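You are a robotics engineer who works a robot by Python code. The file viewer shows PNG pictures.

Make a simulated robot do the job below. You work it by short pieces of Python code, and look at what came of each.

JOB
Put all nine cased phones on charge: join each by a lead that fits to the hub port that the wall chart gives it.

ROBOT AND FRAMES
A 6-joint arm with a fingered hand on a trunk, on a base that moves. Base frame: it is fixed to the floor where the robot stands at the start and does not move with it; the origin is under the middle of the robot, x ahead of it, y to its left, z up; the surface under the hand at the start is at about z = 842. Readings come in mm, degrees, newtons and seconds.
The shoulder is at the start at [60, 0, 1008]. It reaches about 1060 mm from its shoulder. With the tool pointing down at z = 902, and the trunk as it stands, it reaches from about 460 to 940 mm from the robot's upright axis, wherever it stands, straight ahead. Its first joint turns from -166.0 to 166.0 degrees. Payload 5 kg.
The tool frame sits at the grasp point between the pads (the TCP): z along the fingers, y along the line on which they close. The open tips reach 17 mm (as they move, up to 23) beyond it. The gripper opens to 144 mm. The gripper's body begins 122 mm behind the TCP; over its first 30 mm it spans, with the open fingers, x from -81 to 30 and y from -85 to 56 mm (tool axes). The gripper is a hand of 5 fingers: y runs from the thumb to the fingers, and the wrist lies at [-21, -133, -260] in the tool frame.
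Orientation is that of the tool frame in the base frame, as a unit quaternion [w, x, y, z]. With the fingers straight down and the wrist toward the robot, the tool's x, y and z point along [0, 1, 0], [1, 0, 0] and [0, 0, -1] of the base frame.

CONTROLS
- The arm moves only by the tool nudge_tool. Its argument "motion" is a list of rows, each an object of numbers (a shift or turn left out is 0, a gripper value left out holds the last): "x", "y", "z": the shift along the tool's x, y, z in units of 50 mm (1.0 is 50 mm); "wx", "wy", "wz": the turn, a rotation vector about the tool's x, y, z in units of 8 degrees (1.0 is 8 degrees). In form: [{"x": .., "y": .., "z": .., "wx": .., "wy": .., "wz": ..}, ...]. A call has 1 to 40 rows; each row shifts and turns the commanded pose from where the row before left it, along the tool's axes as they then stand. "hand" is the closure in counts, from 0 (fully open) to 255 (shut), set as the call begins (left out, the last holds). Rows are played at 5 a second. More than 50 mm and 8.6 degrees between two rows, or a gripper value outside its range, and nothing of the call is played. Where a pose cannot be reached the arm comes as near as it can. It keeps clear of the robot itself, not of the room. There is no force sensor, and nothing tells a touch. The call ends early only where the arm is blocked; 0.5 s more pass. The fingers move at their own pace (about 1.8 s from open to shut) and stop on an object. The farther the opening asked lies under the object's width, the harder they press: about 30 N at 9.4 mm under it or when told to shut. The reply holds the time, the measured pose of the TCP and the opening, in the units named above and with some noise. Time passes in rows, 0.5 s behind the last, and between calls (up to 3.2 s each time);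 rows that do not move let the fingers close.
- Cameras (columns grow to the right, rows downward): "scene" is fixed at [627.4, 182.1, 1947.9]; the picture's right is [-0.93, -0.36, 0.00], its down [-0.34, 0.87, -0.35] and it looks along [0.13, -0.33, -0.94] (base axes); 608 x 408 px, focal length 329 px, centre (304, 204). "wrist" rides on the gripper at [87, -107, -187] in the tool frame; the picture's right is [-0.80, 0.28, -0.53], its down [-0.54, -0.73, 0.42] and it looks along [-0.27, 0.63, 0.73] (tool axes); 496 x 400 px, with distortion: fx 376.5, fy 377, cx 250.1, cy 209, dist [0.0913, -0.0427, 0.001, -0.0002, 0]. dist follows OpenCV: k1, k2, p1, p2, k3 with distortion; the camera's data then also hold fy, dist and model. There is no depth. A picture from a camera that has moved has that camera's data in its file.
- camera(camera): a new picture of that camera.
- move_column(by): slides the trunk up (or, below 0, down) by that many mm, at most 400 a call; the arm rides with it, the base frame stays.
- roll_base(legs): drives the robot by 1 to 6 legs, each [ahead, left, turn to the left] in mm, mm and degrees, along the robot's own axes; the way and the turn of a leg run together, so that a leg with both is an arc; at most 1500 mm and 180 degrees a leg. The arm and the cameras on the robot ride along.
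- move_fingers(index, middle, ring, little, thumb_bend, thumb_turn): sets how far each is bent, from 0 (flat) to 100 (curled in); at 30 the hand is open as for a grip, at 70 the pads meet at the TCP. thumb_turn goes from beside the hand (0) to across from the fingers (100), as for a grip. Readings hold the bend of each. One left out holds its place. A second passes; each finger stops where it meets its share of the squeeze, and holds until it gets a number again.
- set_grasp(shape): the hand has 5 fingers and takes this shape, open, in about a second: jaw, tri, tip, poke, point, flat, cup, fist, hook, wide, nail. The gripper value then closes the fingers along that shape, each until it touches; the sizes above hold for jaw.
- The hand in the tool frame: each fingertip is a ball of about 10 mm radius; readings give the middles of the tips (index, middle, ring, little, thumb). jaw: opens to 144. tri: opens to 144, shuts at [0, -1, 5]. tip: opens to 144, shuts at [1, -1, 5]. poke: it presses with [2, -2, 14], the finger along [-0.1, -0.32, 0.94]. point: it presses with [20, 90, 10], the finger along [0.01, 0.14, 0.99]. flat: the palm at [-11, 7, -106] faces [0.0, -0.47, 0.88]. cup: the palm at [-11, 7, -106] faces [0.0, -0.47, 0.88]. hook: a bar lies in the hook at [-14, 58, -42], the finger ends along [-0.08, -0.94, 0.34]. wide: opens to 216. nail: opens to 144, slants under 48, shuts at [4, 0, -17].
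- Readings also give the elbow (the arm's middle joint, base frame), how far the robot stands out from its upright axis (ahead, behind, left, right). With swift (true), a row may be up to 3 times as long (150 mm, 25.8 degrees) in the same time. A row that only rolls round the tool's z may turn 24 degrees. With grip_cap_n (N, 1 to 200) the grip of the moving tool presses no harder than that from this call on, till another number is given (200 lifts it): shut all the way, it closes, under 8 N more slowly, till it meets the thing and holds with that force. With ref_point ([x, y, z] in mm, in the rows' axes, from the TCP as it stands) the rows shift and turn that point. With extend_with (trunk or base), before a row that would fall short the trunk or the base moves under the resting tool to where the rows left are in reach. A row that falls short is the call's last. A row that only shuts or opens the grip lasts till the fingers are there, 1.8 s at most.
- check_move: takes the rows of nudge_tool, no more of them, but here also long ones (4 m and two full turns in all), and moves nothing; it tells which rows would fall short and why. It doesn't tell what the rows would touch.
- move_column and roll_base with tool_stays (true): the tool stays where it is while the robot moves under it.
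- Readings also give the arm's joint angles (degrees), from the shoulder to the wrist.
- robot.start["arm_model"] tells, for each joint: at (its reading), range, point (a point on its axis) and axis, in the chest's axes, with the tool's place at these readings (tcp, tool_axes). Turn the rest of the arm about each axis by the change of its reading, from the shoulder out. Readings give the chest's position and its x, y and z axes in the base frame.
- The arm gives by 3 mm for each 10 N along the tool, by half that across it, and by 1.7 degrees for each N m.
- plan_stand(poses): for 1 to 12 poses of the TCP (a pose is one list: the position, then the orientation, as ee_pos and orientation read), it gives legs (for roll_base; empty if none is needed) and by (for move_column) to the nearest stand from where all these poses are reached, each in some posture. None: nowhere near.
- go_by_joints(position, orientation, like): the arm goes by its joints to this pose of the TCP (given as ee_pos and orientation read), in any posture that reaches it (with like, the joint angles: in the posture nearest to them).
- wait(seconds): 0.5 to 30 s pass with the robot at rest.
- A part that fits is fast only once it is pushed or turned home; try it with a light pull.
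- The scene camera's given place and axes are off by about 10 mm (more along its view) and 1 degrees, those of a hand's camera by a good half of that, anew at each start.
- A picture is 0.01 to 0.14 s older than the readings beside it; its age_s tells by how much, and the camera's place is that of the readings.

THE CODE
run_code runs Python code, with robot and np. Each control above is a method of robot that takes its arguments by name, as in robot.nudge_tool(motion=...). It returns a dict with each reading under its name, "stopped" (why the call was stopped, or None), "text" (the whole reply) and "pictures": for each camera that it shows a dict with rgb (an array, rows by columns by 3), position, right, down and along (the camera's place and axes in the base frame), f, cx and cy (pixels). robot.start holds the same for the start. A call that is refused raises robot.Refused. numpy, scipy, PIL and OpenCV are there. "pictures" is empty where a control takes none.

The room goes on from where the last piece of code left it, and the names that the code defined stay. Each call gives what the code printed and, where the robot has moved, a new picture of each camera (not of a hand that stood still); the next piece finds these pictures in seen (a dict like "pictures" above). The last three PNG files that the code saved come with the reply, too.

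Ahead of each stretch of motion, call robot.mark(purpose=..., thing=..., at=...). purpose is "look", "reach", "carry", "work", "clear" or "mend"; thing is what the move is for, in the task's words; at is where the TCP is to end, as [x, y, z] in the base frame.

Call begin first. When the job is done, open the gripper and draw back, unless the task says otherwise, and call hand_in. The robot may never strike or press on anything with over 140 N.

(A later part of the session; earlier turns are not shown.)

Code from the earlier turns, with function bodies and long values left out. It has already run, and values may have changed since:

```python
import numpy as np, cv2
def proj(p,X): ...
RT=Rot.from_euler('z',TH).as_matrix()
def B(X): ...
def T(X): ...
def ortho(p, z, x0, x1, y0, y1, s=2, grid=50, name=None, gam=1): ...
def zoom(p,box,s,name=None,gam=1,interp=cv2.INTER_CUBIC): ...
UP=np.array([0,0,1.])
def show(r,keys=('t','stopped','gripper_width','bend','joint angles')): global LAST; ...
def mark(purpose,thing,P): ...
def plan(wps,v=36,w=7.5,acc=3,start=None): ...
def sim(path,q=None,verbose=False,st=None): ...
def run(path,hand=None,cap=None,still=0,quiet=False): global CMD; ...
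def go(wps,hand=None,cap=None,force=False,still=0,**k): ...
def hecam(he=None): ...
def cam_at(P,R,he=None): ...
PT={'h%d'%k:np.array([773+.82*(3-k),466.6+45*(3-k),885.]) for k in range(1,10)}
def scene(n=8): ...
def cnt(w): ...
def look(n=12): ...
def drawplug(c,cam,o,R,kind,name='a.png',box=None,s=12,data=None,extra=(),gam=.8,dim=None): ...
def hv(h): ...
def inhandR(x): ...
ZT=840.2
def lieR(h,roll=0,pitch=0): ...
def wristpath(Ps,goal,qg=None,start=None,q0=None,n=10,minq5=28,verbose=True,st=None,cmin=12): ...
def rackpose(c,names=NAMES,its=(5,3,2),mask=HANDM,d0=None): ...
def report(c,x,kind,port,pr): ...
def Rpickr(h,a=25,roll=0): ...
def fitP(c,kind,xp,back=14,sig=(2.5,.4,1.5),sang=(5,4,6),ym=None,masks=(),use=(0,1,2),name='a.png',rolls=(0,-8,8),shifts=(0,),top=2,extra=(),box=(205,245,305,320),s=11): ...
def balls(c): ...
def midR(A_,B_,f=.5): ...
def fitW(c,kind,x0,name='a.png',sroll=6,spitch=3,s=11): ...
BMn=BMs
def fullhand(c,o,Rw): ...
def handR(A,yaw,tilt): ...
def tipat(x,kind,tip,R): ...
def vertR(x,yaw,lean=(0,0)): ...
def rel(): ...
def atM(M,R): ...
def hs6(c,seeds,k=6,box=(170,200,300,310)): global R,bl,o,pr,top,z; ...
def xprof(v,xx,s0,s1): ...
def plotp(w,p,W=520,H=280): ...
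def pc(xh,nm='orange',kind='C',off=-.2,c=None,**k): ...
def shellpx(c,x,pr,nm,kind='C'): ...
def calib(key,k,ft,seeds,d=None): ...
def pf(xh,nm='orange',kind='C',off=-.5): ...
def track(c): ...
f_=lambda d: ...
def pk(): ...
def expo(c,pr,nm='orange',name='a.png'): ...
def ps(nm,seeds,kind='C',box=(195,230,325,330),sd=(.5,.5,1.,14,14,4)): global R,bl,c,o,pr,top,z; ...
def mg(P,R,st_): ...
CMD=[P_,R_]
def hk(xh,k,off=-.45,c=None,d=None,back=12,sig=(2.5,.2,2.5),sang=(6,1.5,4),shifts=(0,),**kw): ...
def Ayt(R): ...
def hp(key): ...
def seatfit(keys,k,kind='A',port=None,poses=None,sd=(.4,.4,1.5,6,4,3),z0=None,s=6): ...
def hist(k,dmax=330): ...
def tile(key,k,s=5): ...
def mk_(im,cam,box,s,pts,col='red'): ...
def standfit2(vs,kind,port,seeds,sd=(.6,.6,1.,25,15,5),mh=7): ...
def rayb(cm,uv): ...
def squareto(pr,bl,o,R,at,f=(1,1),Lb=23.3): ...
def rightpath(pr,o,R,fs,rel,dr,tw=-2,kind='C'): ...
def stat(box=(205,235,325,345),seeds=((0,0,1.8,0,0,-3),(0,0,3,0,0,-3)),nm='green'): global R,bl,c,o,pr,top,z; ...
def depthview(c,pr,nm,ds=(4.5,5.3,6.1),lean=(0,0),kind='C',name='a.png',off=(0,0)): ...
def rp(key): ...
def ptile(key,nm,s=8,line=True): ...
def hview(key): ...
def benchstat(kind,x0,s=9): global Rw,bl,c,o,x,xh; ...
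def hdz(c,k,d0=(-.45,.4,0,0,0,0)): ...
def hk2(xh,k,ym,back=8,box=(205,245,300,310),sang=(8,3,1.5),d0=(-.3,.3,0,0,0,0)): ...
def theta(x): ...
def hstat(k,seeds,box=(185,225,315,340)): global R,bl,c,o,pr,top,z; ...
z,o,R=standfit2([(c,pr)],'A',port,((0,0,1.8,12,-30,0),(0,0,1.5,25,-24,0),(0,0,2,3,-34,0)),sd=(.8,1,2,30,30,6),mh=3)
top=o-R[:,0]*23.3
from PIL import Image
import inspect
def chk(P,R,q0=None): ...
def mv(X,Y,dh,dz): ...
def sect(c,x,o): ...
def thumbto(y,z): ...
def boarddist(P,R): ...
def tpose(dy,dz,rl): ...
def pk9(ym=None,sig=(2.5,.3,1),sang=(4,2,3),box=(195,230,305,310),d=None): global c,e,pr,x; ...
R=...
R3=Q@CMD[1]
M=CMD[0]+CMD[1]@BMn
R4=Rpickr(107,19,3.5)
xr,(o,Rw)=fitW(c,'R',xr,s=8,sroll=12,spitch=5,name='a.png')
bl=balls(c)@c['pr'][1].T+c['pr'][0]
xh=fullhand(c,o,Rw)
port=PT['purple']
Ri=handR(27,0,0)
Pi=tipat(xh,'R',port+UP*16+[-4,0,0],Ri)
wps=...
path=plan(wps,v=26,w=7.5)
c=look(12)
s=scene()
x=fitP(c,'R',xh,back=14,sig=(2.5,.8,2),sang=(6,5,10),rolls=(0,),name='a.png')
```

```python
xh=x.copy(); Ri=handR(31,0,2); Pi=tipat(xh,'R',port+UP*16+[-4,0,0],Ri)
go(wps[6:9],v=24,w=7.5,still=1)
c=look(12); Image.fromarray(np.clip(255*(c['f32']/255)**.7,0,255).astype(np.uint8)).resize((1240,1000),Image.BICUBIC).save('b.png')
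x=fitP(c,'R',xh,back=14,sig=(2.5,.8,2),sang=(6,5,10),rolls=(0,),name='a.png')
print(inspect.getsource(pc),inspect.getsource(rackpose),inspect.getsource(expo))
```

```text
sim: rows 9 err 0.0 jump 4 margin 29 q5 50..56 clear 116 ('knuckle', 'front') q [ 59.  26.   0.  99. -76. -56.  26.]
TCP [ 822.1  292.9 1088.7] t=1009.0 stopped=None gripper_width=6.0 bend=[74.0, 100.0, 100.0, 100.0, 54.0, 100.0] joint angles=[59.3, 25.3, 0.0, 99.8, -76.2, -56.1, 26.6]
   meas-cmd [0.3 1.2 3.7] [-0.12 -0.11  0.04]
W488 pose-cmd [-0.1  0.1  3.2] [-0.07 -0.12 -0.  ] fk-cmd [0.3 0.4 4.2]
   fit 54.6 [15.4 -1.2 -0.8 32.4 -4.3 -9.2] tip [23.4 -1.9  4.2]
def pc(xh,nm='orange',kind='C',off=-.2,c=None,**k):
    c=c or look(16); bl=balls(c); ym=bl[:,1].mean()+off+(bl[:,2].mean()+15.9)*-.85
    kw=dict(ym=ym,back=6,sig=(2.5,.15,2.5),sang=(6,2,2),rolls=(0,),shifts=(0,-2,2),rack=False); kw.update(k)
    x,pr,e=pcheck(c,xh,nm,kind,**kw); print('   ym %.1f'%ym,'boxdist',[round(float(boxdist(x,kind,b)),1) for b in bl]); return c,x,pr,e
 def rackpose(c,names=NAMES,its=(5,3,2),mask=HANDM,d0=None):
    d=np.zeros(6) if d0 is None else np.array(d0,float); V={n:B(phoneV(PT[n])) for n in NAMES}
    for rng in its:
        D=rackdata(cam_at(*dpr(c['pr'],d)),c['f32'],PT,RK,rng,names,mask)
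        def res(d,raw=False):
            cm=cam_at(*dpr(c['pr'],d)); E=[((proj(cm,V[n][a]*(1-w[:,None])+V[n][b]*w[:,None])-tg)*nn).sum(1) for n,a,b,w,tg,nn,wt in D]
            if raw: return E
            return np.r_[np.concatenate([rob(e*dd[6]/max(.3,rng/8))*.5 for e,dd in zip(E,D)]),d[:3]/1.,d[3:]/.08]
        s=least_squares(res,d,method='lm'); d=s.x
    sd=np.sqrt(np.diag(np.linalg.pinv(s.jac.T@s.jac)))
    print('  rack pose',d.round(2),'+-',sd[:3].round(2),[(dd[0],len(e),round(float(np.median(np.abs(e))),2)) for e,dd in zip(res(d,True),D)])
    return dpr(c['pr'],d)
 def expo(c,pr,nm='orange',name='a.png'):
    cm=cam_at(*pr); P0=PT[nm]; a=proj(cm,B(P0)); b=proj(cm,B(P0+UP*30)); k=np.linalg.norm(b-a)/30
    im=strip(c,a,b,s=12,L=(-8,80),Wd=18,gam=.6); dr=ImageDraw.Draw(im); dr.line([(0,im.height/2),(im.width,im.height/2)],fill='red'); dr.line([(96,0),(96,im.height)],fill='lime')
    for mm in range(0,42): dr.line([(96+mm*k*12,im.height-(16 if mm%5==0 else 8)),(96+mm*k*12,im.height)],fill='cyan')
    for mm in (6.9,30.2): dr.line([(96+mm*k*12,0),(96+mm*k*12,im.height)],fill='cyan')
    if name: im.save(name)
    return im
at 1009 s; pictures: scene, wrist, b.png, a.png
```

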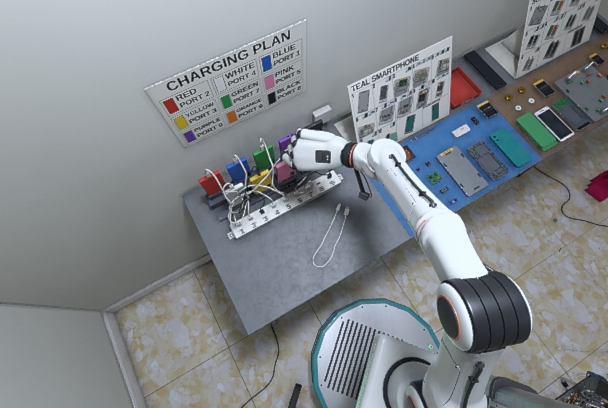

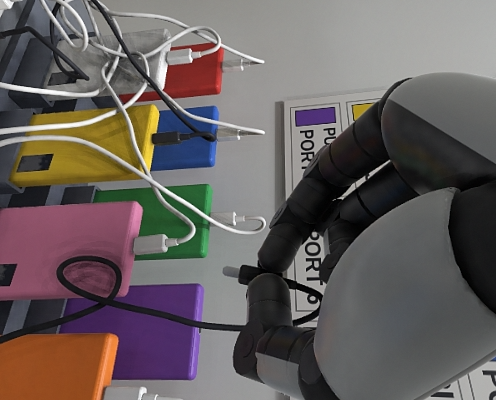

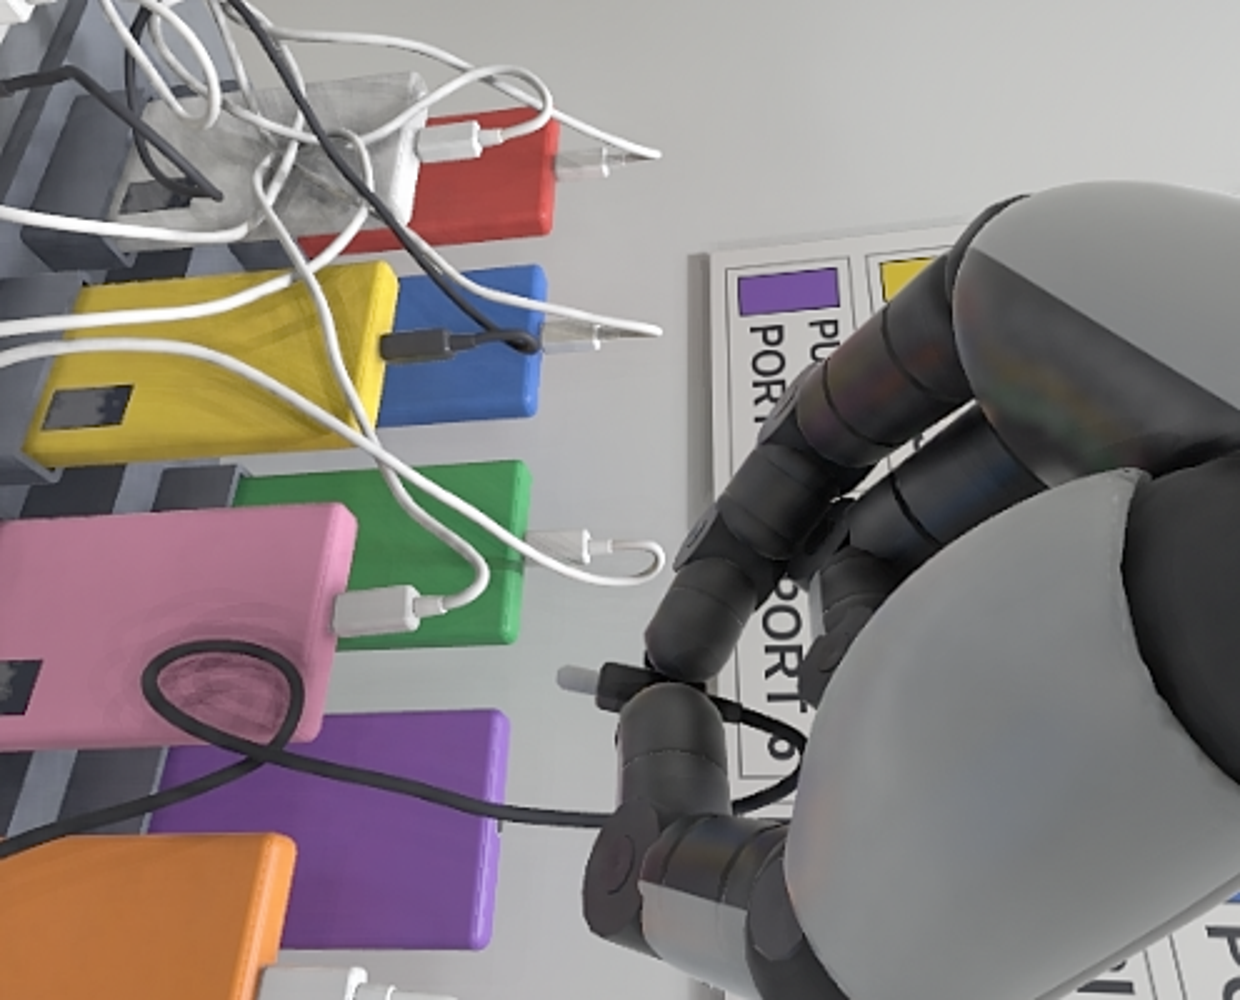

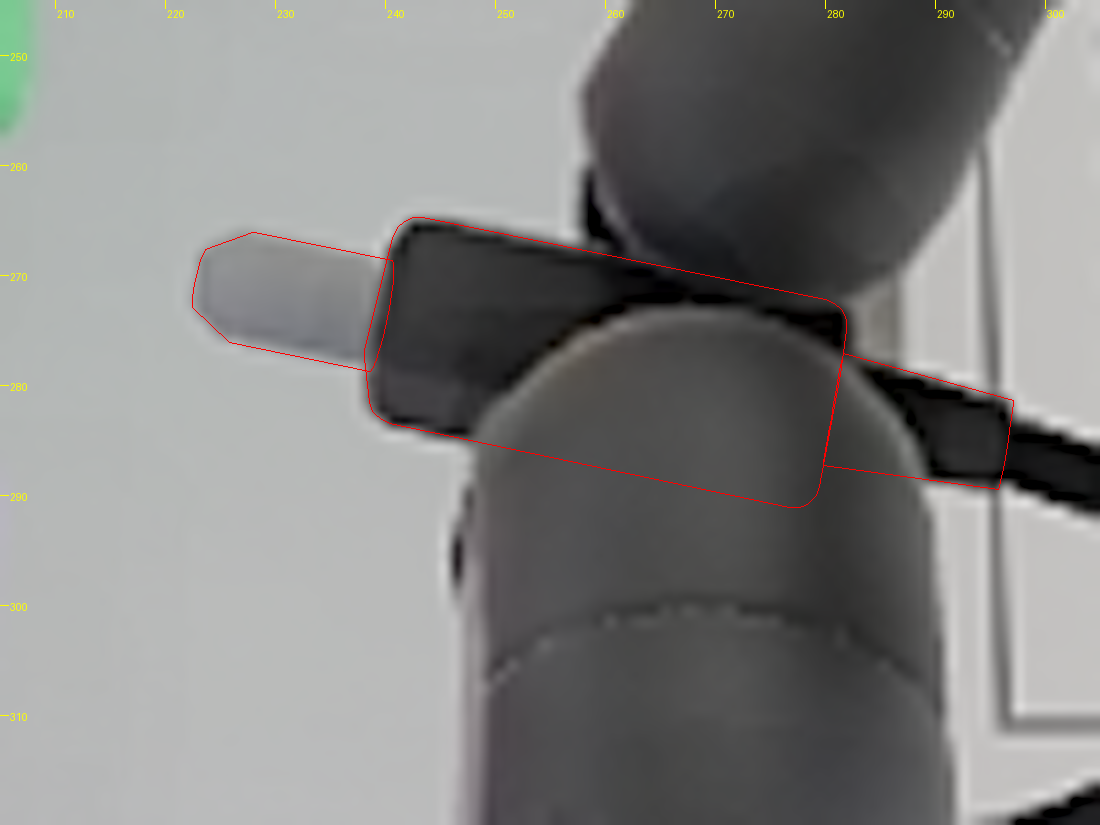

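```python
xh=x.copy(); Ri,at=vertR(xh,-3); print(at); Pi=tipat(xh,'R',port+UP*11+[-3,0,0],Ri)
go([(np.array([868,287,1082.]),midR(CMD[1],Ri,.65)),(Pi,Ri)],v=18,w=6,still=1)
c=look(16); pr=rackpose(c)
x=fitP(c,'R',xh,back=14,sig=(2.5,.4,2),sang=(5,3,8),rolls=(0,),name='a.png',box=(190,240,305,320),s=9)
e=report(c,x,'R',port,pr); print(balls(c),[(inhandR(x).T@(b-x[:3])).round(1).tolist() for b in balls(c)])
Image.fromarray(np.clip(255*(c['f32']/255)**.7,0,255).astype(np.uint8)).resize((1240,1000),Image.BICUBIC).save('b.png')
def ringuv(cm,P,r=3.2): a=np.linspace(0,2*np.pi,25); return (proj(cm,B(P+r*np.c_[np.cos(a),np.sin(a),0*a])).tolist(),'lime')
drawplug(c,hecam(),x[:3],inhandR(x),'R','w.png',box=(190,245,250,290),s=16,gam=.7,extra=[ringuv(cam_at(*pr),port)])
```

```text
[32.4   4.29]
  sim: rows 8 err 0.0 jump 4 margin 49 q5 57..62 clear 44 ('knuckle', 'back') q [ 59.  42.   0.  79. -79. -62.  19.]
TCP [ 910.8  282.1 1062.5] t=1011.3 stopped=None gripper_width=6.0 bend=[74.0, 100.0, 100.0, 100.0, 54.0, 100.0] joint angles=[58.7, 41.7, 0.0, 79.0, -79.3, -62.0, 18.5]
   meas-cmd [0.4 0.7 1. ] [ 0.01 -0.13  0.06]
W489 pose-cmd [0.2 0.4 1.3] [ 0.08 -0.13  0.13] fk-cmd [0.1 0.8 2.7]
  rack pose [ 0.55  0.31  0.49  0.08 -0.01  0.08] +- [0.1  0.05 0.06] [('red', 37, 0.75), ('blue', 47, 0.11), ('green', 85, 0.12), ('purple', 119, 0.1), ('black', 48, 0.07), ('yellow', 54, 0.23), ('pink', 98, 0.34), ('orange', 88, 0.23)]
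   fit 54.3 [15.3 -1.2 -1.  31.8 -4.5 -4.7] tip [23.4 -1.9  4. ]
tip-port [-2.4   0.73 12.85] lean [-0.4  0. ] twist 2.0 pose-cmd [0.8 0.7 1.7]
[[  5.56   9.96 -17.3 ]
 [  4.4  -13.   -18.9 ]] [[-17.7, 10.5, -7.8], [-17.8, -12.4, -10.5]]
at 1011 s; pictures: scene, wrist, a.png, b.png, w.png
```

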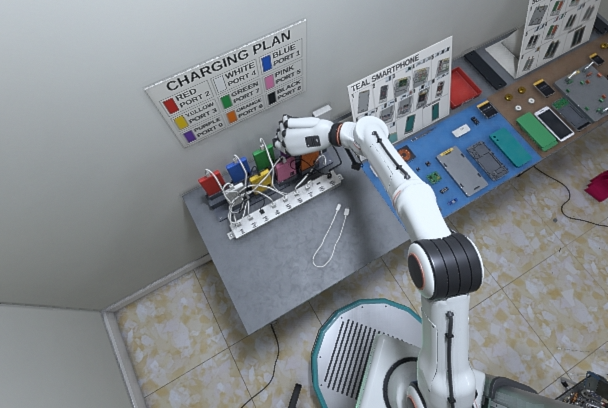

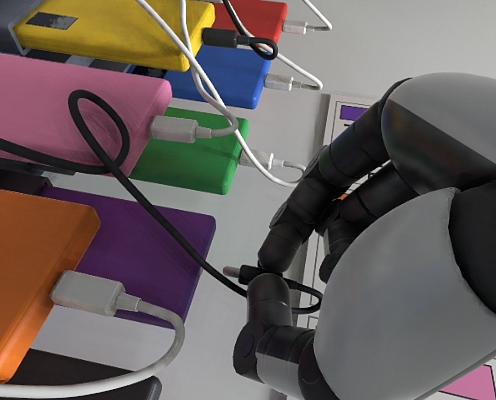

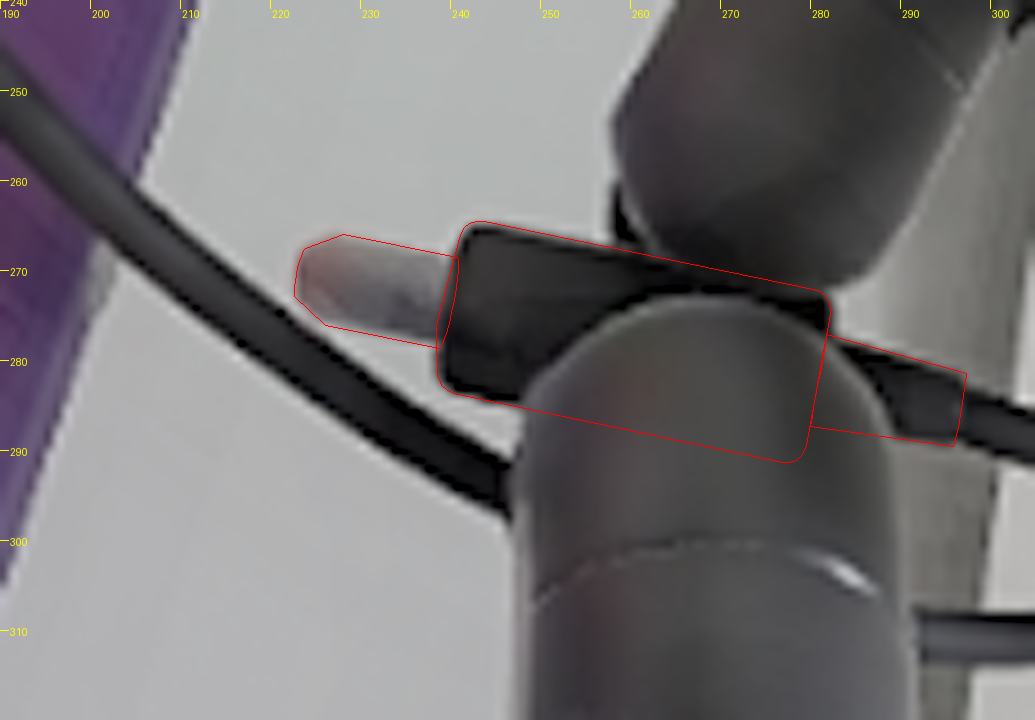

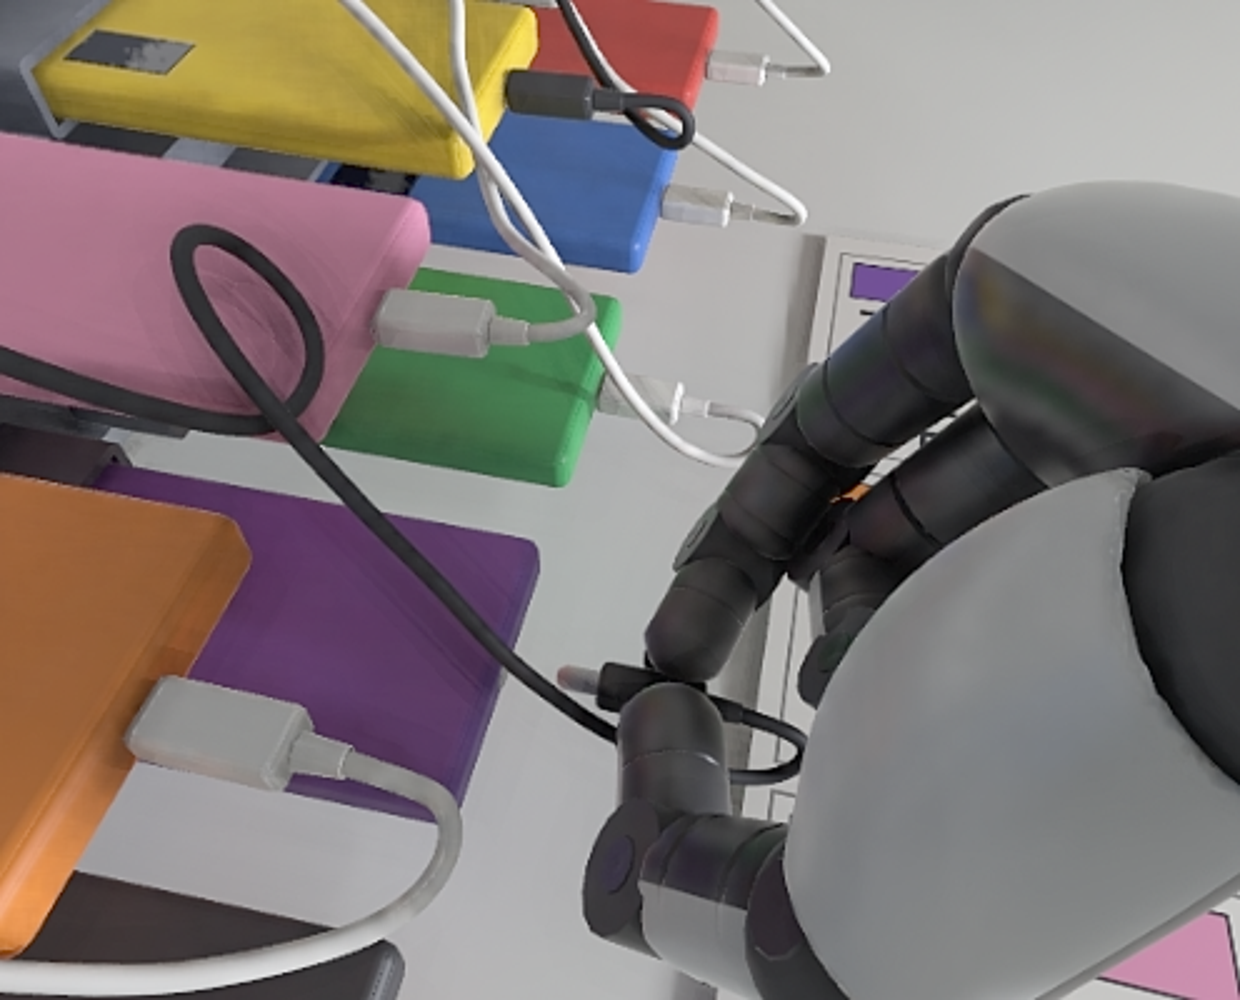

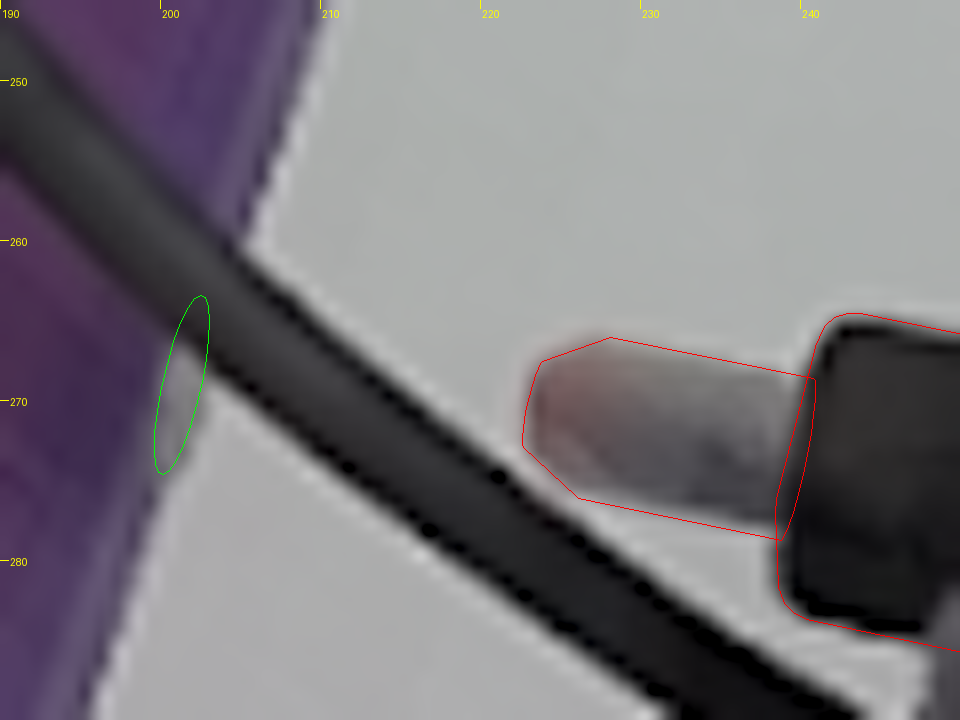

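```python
mark('work','black lead round pin into purple phone',port+UP*20)
xh=x.copy(); P0=CMD[0].copy()
def pkr(sig=(2.5,.3,1),sang=(4,2,6),nm='purple',kind='R'):
    global c,x,pr,e
    c=look(16); pr=rackpose(c); cm=cam_at(*pr)
    m=[proj(cm,B(np.array([port+np.array([a*6,b*8,z]) for a in(-1,1) for b in(-1,1) for z in(-12,.4)])))]
    x=fitP(c,kind,xh,back=14,sig=sig,sang=sang,rolls=(0,),masks=m,name='a.png',extra=[ringuv(cm,port)],box=(205,245,285,300),s=12)
    e=report(c,x,kind,port,pr)
go([(P0+[2.8,-.2,-6],Ri),(P0+[3,-.2,-10.8],Ri)],v=5,still=1)
pkr()
```

```text
sim: rows 5 err 0.0 jump 0 margin 68 q5 62..62 clear 33 ('knuckle', 'back') q [ 59.  43.   0.  79. -79. -62.  18.]
TCP [ 912.9  281.4 1053.8] t=1013.6 stopped=None gripper_width=6.0 bend=[74.0, 100.0, 100.0, 100.0, 54.0, 100.0] joint angles=[58.7, 42.8, 0.0, 78.6, -78.7, -61.9, 17.6]
   meas-cmd [-0.4  0.2  3.1] [ 0.01 -0.13  0.06]
W490 pose-cmd [-0.3 -0.3  2.9] [-0.01 -0.13  0.09] fk-cmd [-0.5  0.1  4.1]
  rack pose [ 0.46  1.01 -0.07  0.14  0.02  0.1 ] +- [0.11 0.05 0.07] [('red', 36, 1.53), ('blue', 46, 0.14), ('green', 83, 0.13), ('purple', 106, 0.09), ('black', 46, 0.06), ('yellow', 53, 0.19), ('pink', 105, 0.3), ('orange', 104, 0.27)]
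   fit 44.8 [15.3 -1.6 -0.8 30.8 -5.4 -1.2] tip [23.4 -2.5  4. ]
tip-port [-0.02 -0.05  2.99] lean [-1.6 -0.9] twist -1.5 pose-cmd [0.2 0.7 2.8]
at 1014 s; pictures: scene, wrist, a.png
```

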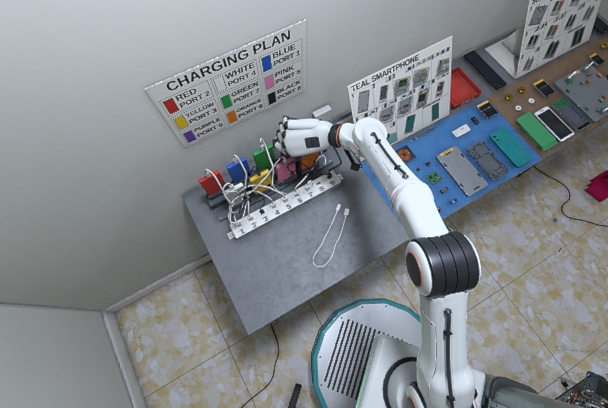

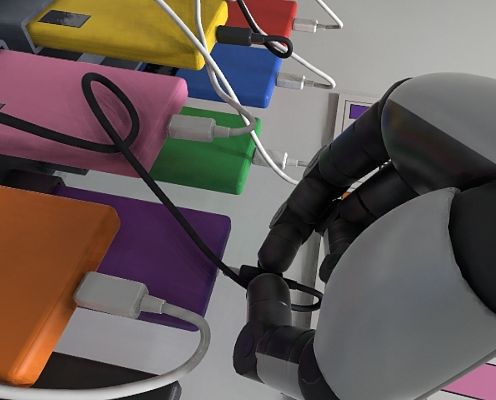

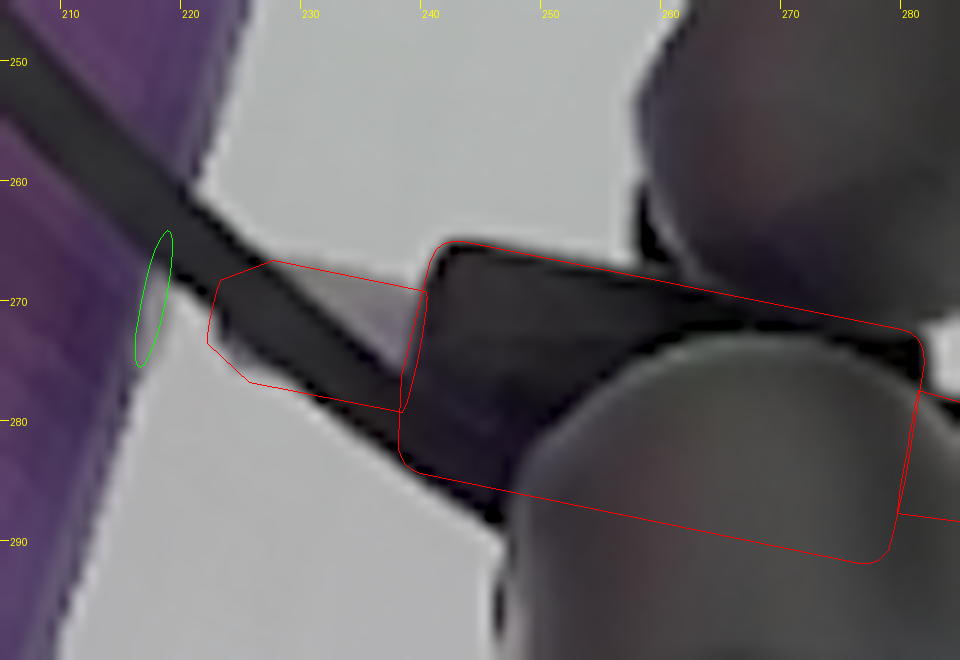

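```python
print(report(c,xh,'R',port,pr)); P0=CMD[0].copy()
run([(P0+d_,Ri) for d_ in ([.7,0,-1.5],[.9,0,-3.2],[.9,0,-4.8],[.8,0,-6.3])],still=1,quiet=True)
pkr()
zoom(c,(210,250,260,295),16,gam=.6).save('w.png')
```

```text
tip-port [0.04 0.45 3.1 ] lean [-0.4  0. ] twist 2.0 pose-cmd [0.2 0.7 2.8]
[0.04 0.45 3.1 ]
TCP [ 913.1  281.4 1047.9] t=1014.7 gripper_width=6.0
   meas-cmd [-1.   0.2  3.5] [ 0.08 -0.22  0.22]
W491 pose-cmd [-0.3 -0.   3.6] [ 0.06 -0.23  0.18] fk-cmd [-0.  -0.5  5.1]
  rack pose [0.88 0.48 0.21 0.12 0.06 0.04] +- [0.1  0.05 0.07] [('red', 35, 1.17), ('blue', 45, 0.11), ('green', 82, 0.15), ('purple', 105, 0.08), ('black', 44, 0.07), ('yellow', 52, 0.28), ('pink', 105, 0.3), ('orange', 113, 0.21)]
   fit 42.2 [15.  -1.3 -1.  31.2 -4.6 -1.5] tip [23.1 -2.   3.9]
tip-port [ 1.26  0.15 -1.95] lean [-1. -0.] twist -1.2 pose-cmd [0.6 0.5 3.8]
at 1015 s; pictures: scene, wrist, a.png, w.png
```

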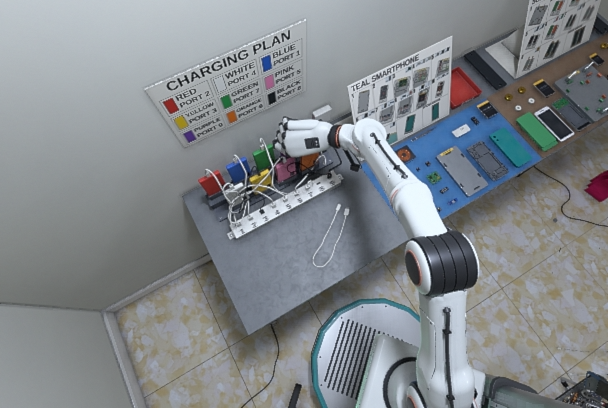

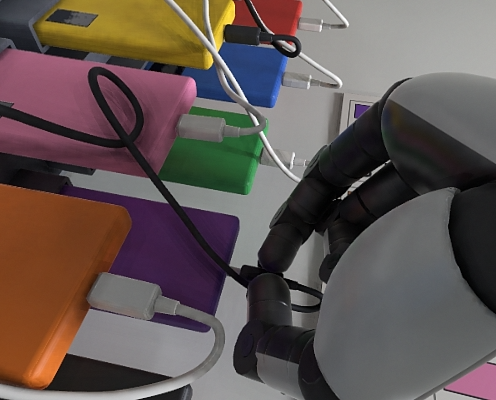

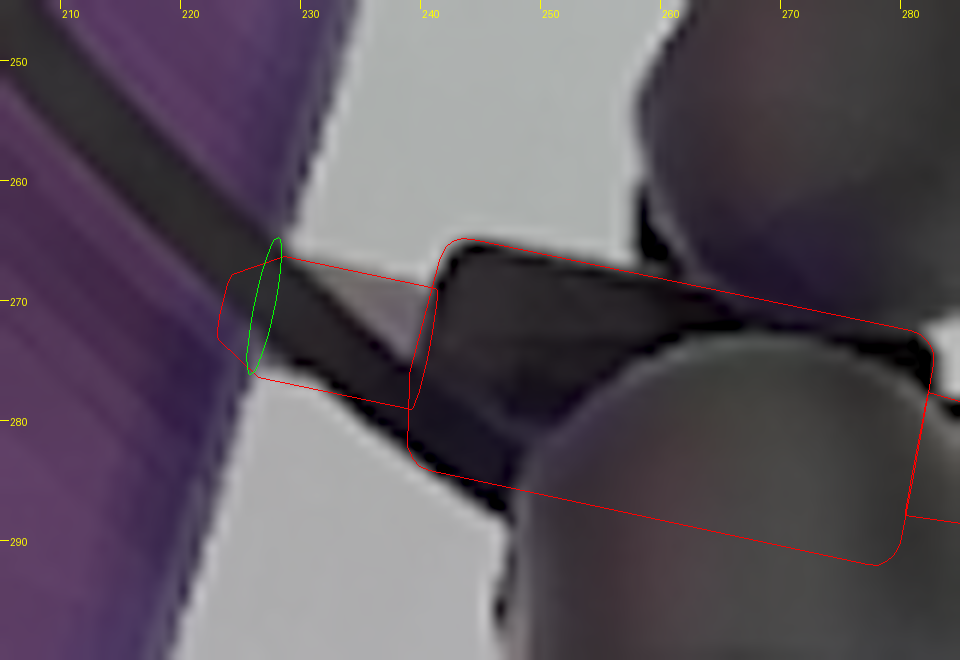

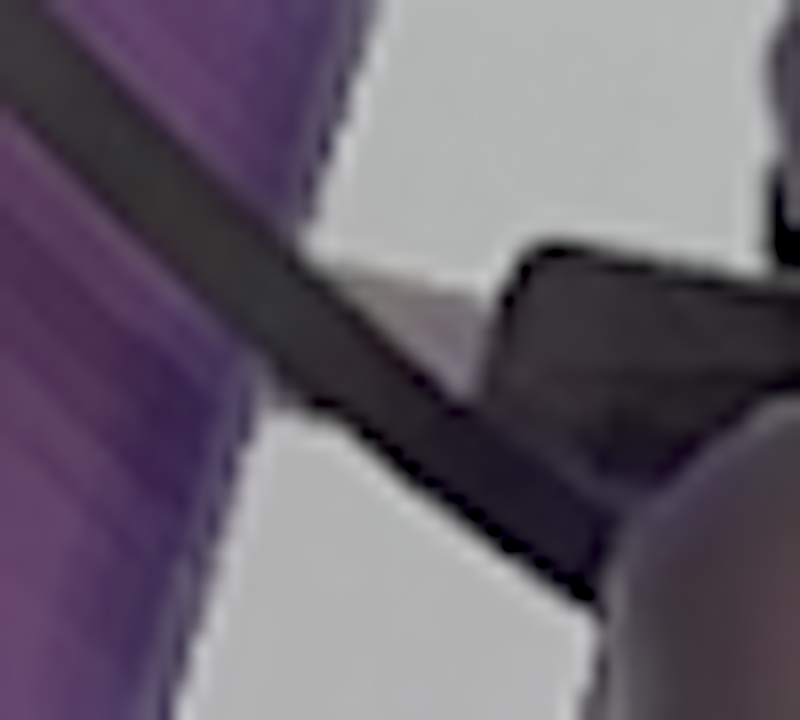

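```python
P0=CMD[0].copy()
run([(P0+d_,Ri) for d_ in ([0,0,-1.3],[-.2,0,-2.6],[0,0,-3.8],[0,0,-5])],still=1,quiet=True)
pkr(sig=(3,.5,1.5),sang=(5,3,6))
zoom(c,(215,250,275,295),16,gam=.6).save('w.png')
```

```text
TCP [ 914.   281.8 1043.2] t=1015.9 gripper_width=6.0
   meas-cmd [-0.2  0.6  3.8] [ 0.08 -0.22  0.22]
W492 pose-cmd [-0.4  0.   4.4] [ 0.07 -0.2   0.2 ] fk-cmd [ 0.2 -0.2  7.1]
  rack pose [ 0.62 -0.12  0.51  0.16  0.03  0.03] +- [0.1  0.05 0.06] [('red', 34, 1.39), ('blue', 44, 0.14), ('green', 81, 0.15), ('purple', 102, 0.09), ('black', 44, 0.07), ('yellow', 53, 0.27), ('pink', 104, 0.3), ('orange', 120, 0.24)]
   fit 39.8 [14.  -1.4 -2.5 29.5 -5.  -0. ] tip [22.2 -2.2  2.1]
tip-port [-0.11 -0.61 -4.13] lean [-2.7 -0.3] twist -2.5 pose-cmd [ 0.2 -0.1  4.9]
at 1016 s; pictures: scene, wrist, a.png, w.png
```

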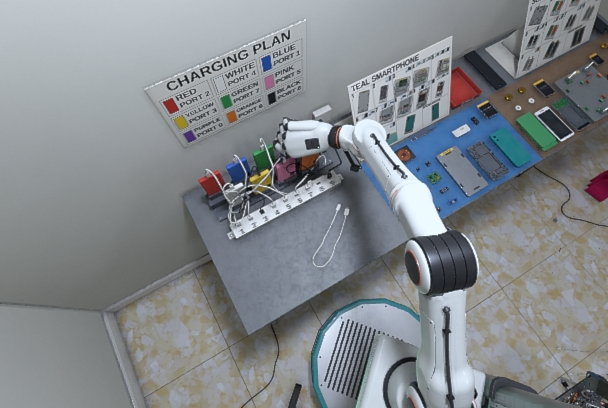

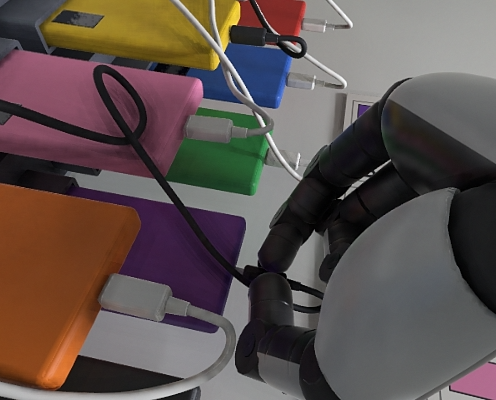

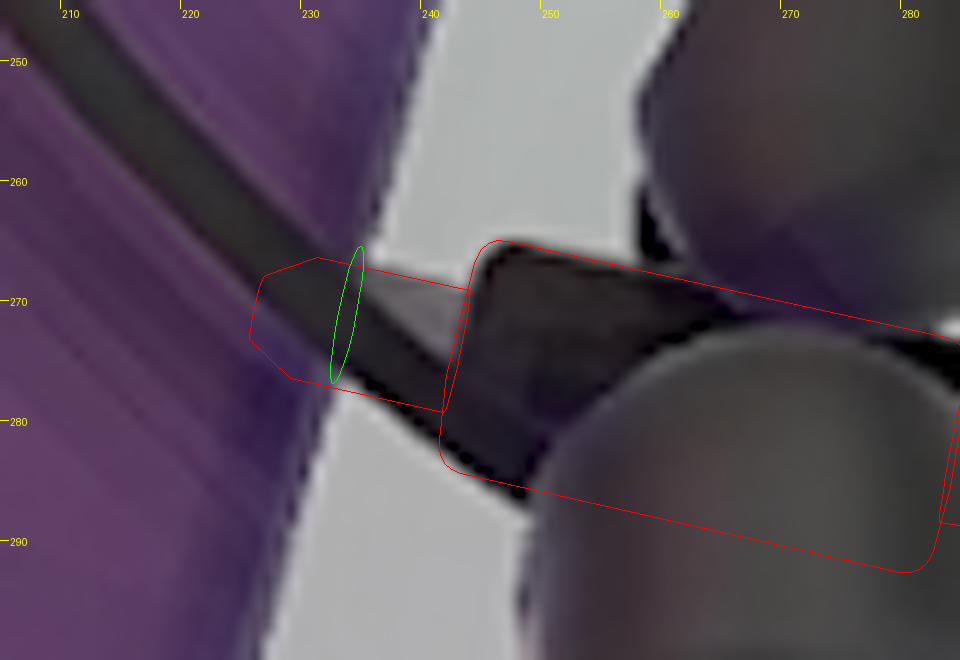

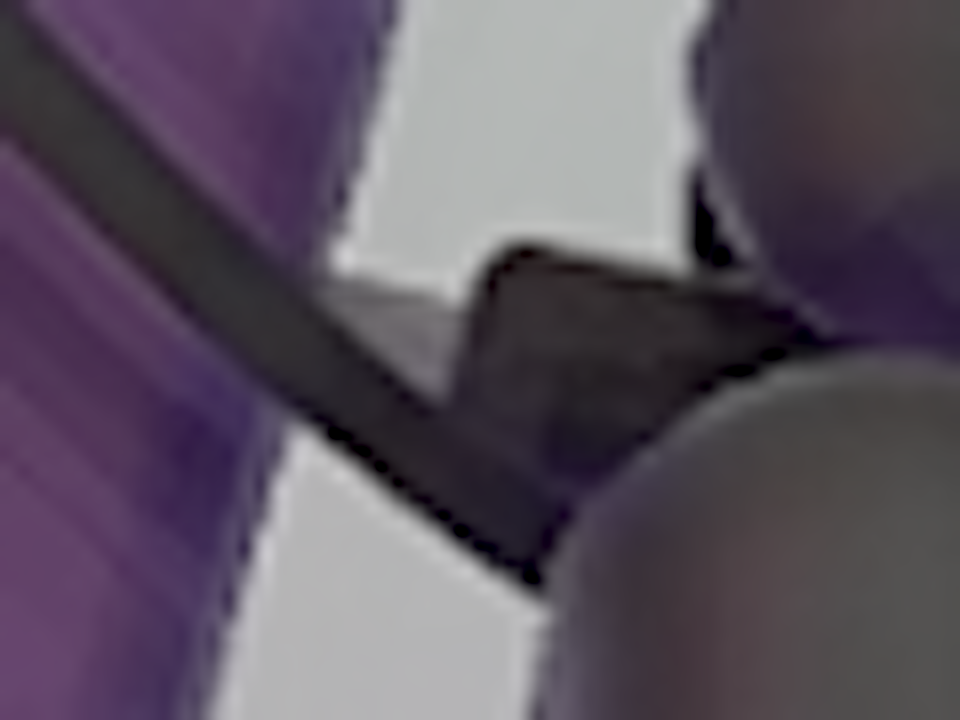

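```python
print(CMD[0].round(1), Ayt(CMD[1]), LAST['t'], LAST['gripper_width'])
c=look(16); pr=rackpose(c)
bl=balls(c)@pr[1].T+pr[0]; print((bl-port).round(1))
Image.fromarray(np.clip(255*(c['f32']/255)**.7,0,255).astype(np.uint8)).resize((1240,1000),Image.BICUBIC).save('b.png')
```

```text
[ 914.1  281.2 1039.4] [32.4 -3.   4.3] 1015.9 6.0
W493 pose-cmd [-0.4  0.   4.4] [ 0.07 -0.2   0.2 ] fk-cmd [ 0.2 -0.2  7.1]
  rack pose [ 0.62 -0.12  0.51  0.16  0.03  0.03] +- [0.1  0.05 0.06] [('red', 34, 1.38), ('blue', 44, 0.15), ('green', 81, 0.15), ('purple', 102, 0.09), ('black', 44, 0.07), ('yellow', 53, 0.27), ('pink', 104, 0.3), ('orange', 120, 0.24)]
[[ -5.2  10.9  21.3]
 [ -7.5 -11.4  22.2]]
at 1016 s; pictures: b.png
```

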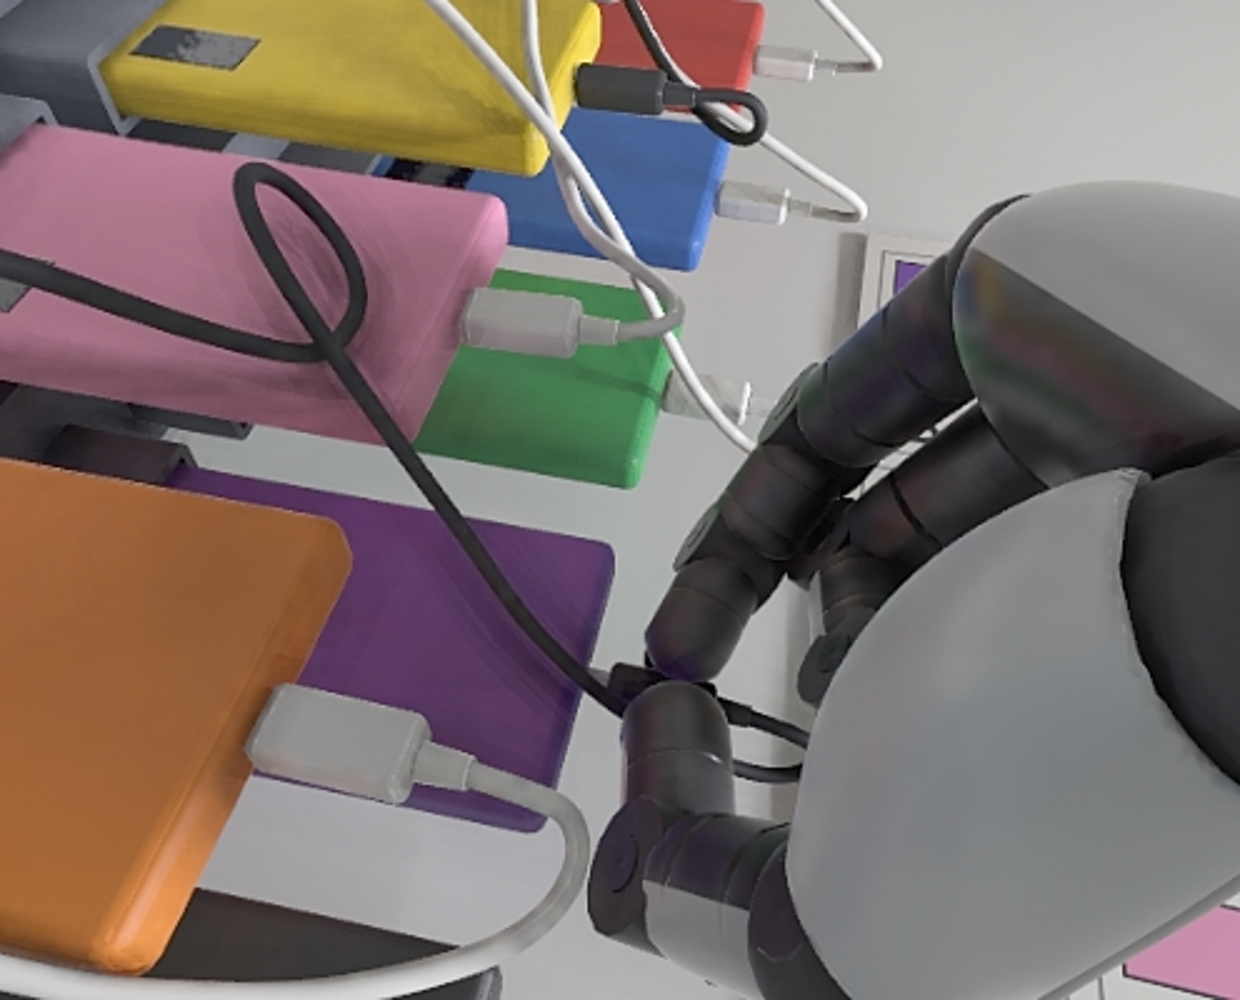

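```python
P0=CMD[0].copy(); Ri=CMD[1].copy()
run([(P0+[0,0,2.5],Ri)],hand=cnt(14),cap=13,still=1,quiet=True)
Rs=handR(38,-17,2); M0=CMD[0]+CMD[1]@BMn
M1=port+[-3.2,.8,33]
go([atM((M0+M1)/2+[-1.5,0,0],midR(Ri,Rs,.65)),atM(M1,Rs)],v=6,w=6,still=1)
def rstat(seeds,kind='R',nm='purple',box=(195,225,325,335)):
    global c,pr,z,o,R,top,bl
    c=look(16); pr=rackpose(c); port=PT[nm]
    z,o,R=standfit2([(c,pr)],kind,port,seeds,sd=(.6,.6,2,10,10,12 if kind=='R' else 5))
    drawplug(c,cam_at(*pr),B(o),RT@R,kind,'b.png',box=box,s=8,gam=.6)
    top=o-R[:,0]*23.3; bl=balls(c)@pr[1].T+pr[0]; print('top',(top-port).round(1),'mid',(bl.mean(0)-port).round(1),'lag',(pr[0]-CMD[0]).round(1),[(R.T@(b-top)).round(1).tolist() for b in bl],Ayt(CMD[1]))
rstat(((0,0,4,0,0,0),(0,0,4,8,-4,0),(0,0,4,-6,-4,0)))
```

```text
TCP [ 913.9  281.1 1043.9] t=1016.9 gripper_width=14.2
   meas-cmd [-0.3 -0.1  2. ] [-0.04 -0.15  0.16]
  sim: rows 5 err 0.0 jump 7 margin 64 q5 42..59 clear 25 ('knuckle', 'back') q [ 54.  38.   0.  83. -85. -42.  23.]
TCP [ 915.9  279.9 1055.1] t=1018.4 stopped=None gripper_width=15.0 bend=[73.0, 93.0, 95.0, 96.0, 51.0, 100.0] joint angles=[54.1, 37.6, 0.0, 82.9, -86.1, -42.3, 23.6]
   meas-cmd [-0.7  0.3  1.2] [-0.04  0.3   0.24]
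W494 pose-cmd [-0.8  0.2  1.7] [-0.    0.24  0.22] fk-cmd [ 0.1 -0.8  3.8]
  rack pose [ 1.09 -0.08  0.01  0.1  -0.08 -0.08] +- [0.09 0.04 0.07] [('blue', 52, 0.12), ('green', 98, 0.09), ('purple', 106, 0.16), ('black', 44, 0.13), ('yellow', 51, 0.1), ('pink', 104, 0.23), ('orange', 75, 0.1)]
[(53.6, [0.1, -0.1, 4.2, 4.5, 0.4, -2.5]), (52.9, [0.1, 0.0, 2.6, -10.0, -3.3, 4.0]), (52.7, [0.1, -0.0, 2.7, -8.9, -2.9, 4.2])]
top [ 2.7  0.1 28.5] mid [-3.3  1.6 34.6] lag [0.3 0.1 1.7] [[-6.1, 17.8, -1.9], [-5.1, -15.8, -11.2]] [ 38. -17.   2.]
at 1018 s; pictures: scene, wrist, b.png
```

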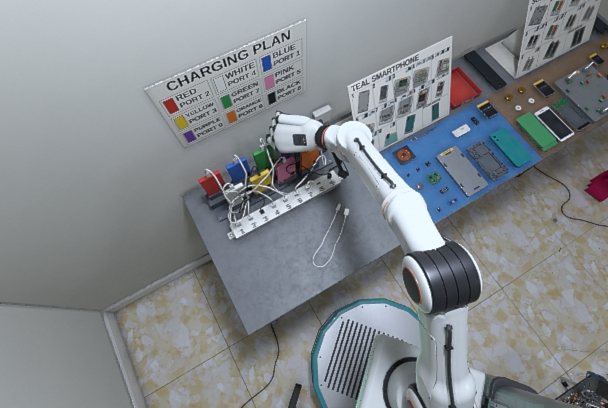

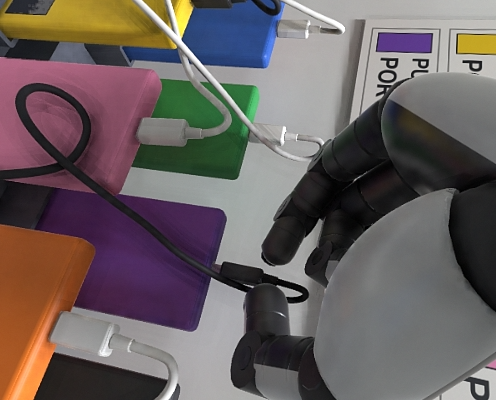

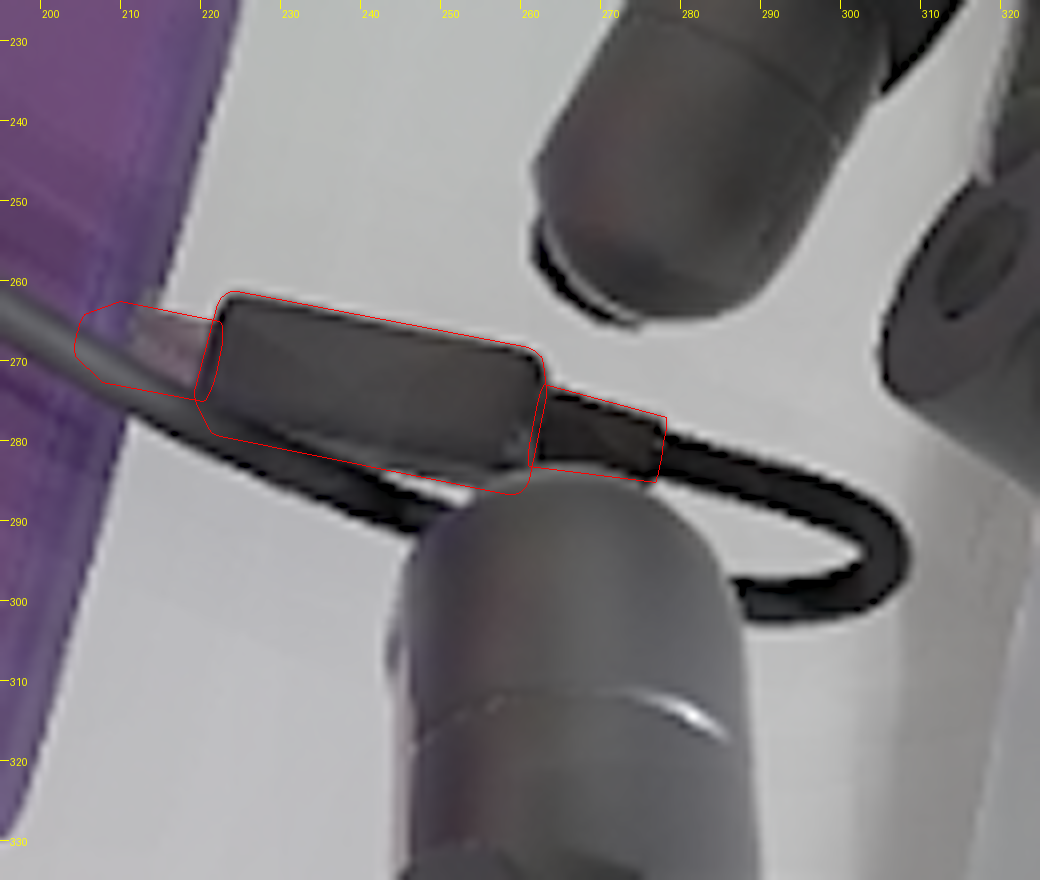

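```python
P0=CMD[0].copy()
run([(P0+[2.2,-.7,-.8],Rs),(P0+[4.4,-1.4,-1.8],Rs)],quiet=True)
run([(CMD[0],Rs)],hand=255,cap=13,still=1)
rstat(((0,0,4.2,4,0,-3),(0,0,5,2,0,-10),(0,0,4,8,-2,0)))
```

```text
TCP [ 921.1  278.  1054.7] t=1019.2 gripper_width=15.0
   meas-cmd [ 0.2 -0.1  2.6] [-0.08  0.19  0.35]
TCP [ 920.2  279.2 1053.6] t=1020.7 stopped=None gripper_width=2.0 bend=[75.0, 98.0, 99.0, 100.0, 55.0, 100.0] joint angles=[54.1, 38.4, 0.0, 81.8, -86.4, -42.4, 24.1]
   meas-cmd [-0.7  1.1  1.5] [0.1  0.06 0.28]
W495 pose-cmd [-0.8  0.5  2. ] [0.08 0.09 0.25] fk-cmd [ 0.1 -0.3  4.2]
  rack pose [ 1.3   0.37  0.72  0.03 -0.02 -0.03] +- [0.09 0.04 0.07] [('blue', 50, 0.11), ('green', 100, 0.11), ('purple', 111, 0.14), ('black', 46, 0.14), ('yellow', 47, 0.11), ('pink', 108, 0.2), ('orange', 75, 0.1)]
[(43.1, [-0.0, 0.4, 3.7, -0.4, 0.3, -8.7]), (43.1, [-0.1, 0.5, 3.7, -0.2, 0.2, -8.3]), (43.1, [-0.1, 0.4, 3.7, -0.3, 0.3, -8.8])]
top [-0.2  0.6 29.1] mid [ 1.8  0.6 33.8] lag [0.5 0.8 2.7] [[-3.9, 10.6, 3.6], [-5.4, -9.9, 0.4]] [ 38. -17.   2.]
at 1021 s; pictures: scene, wrist, b.png
```

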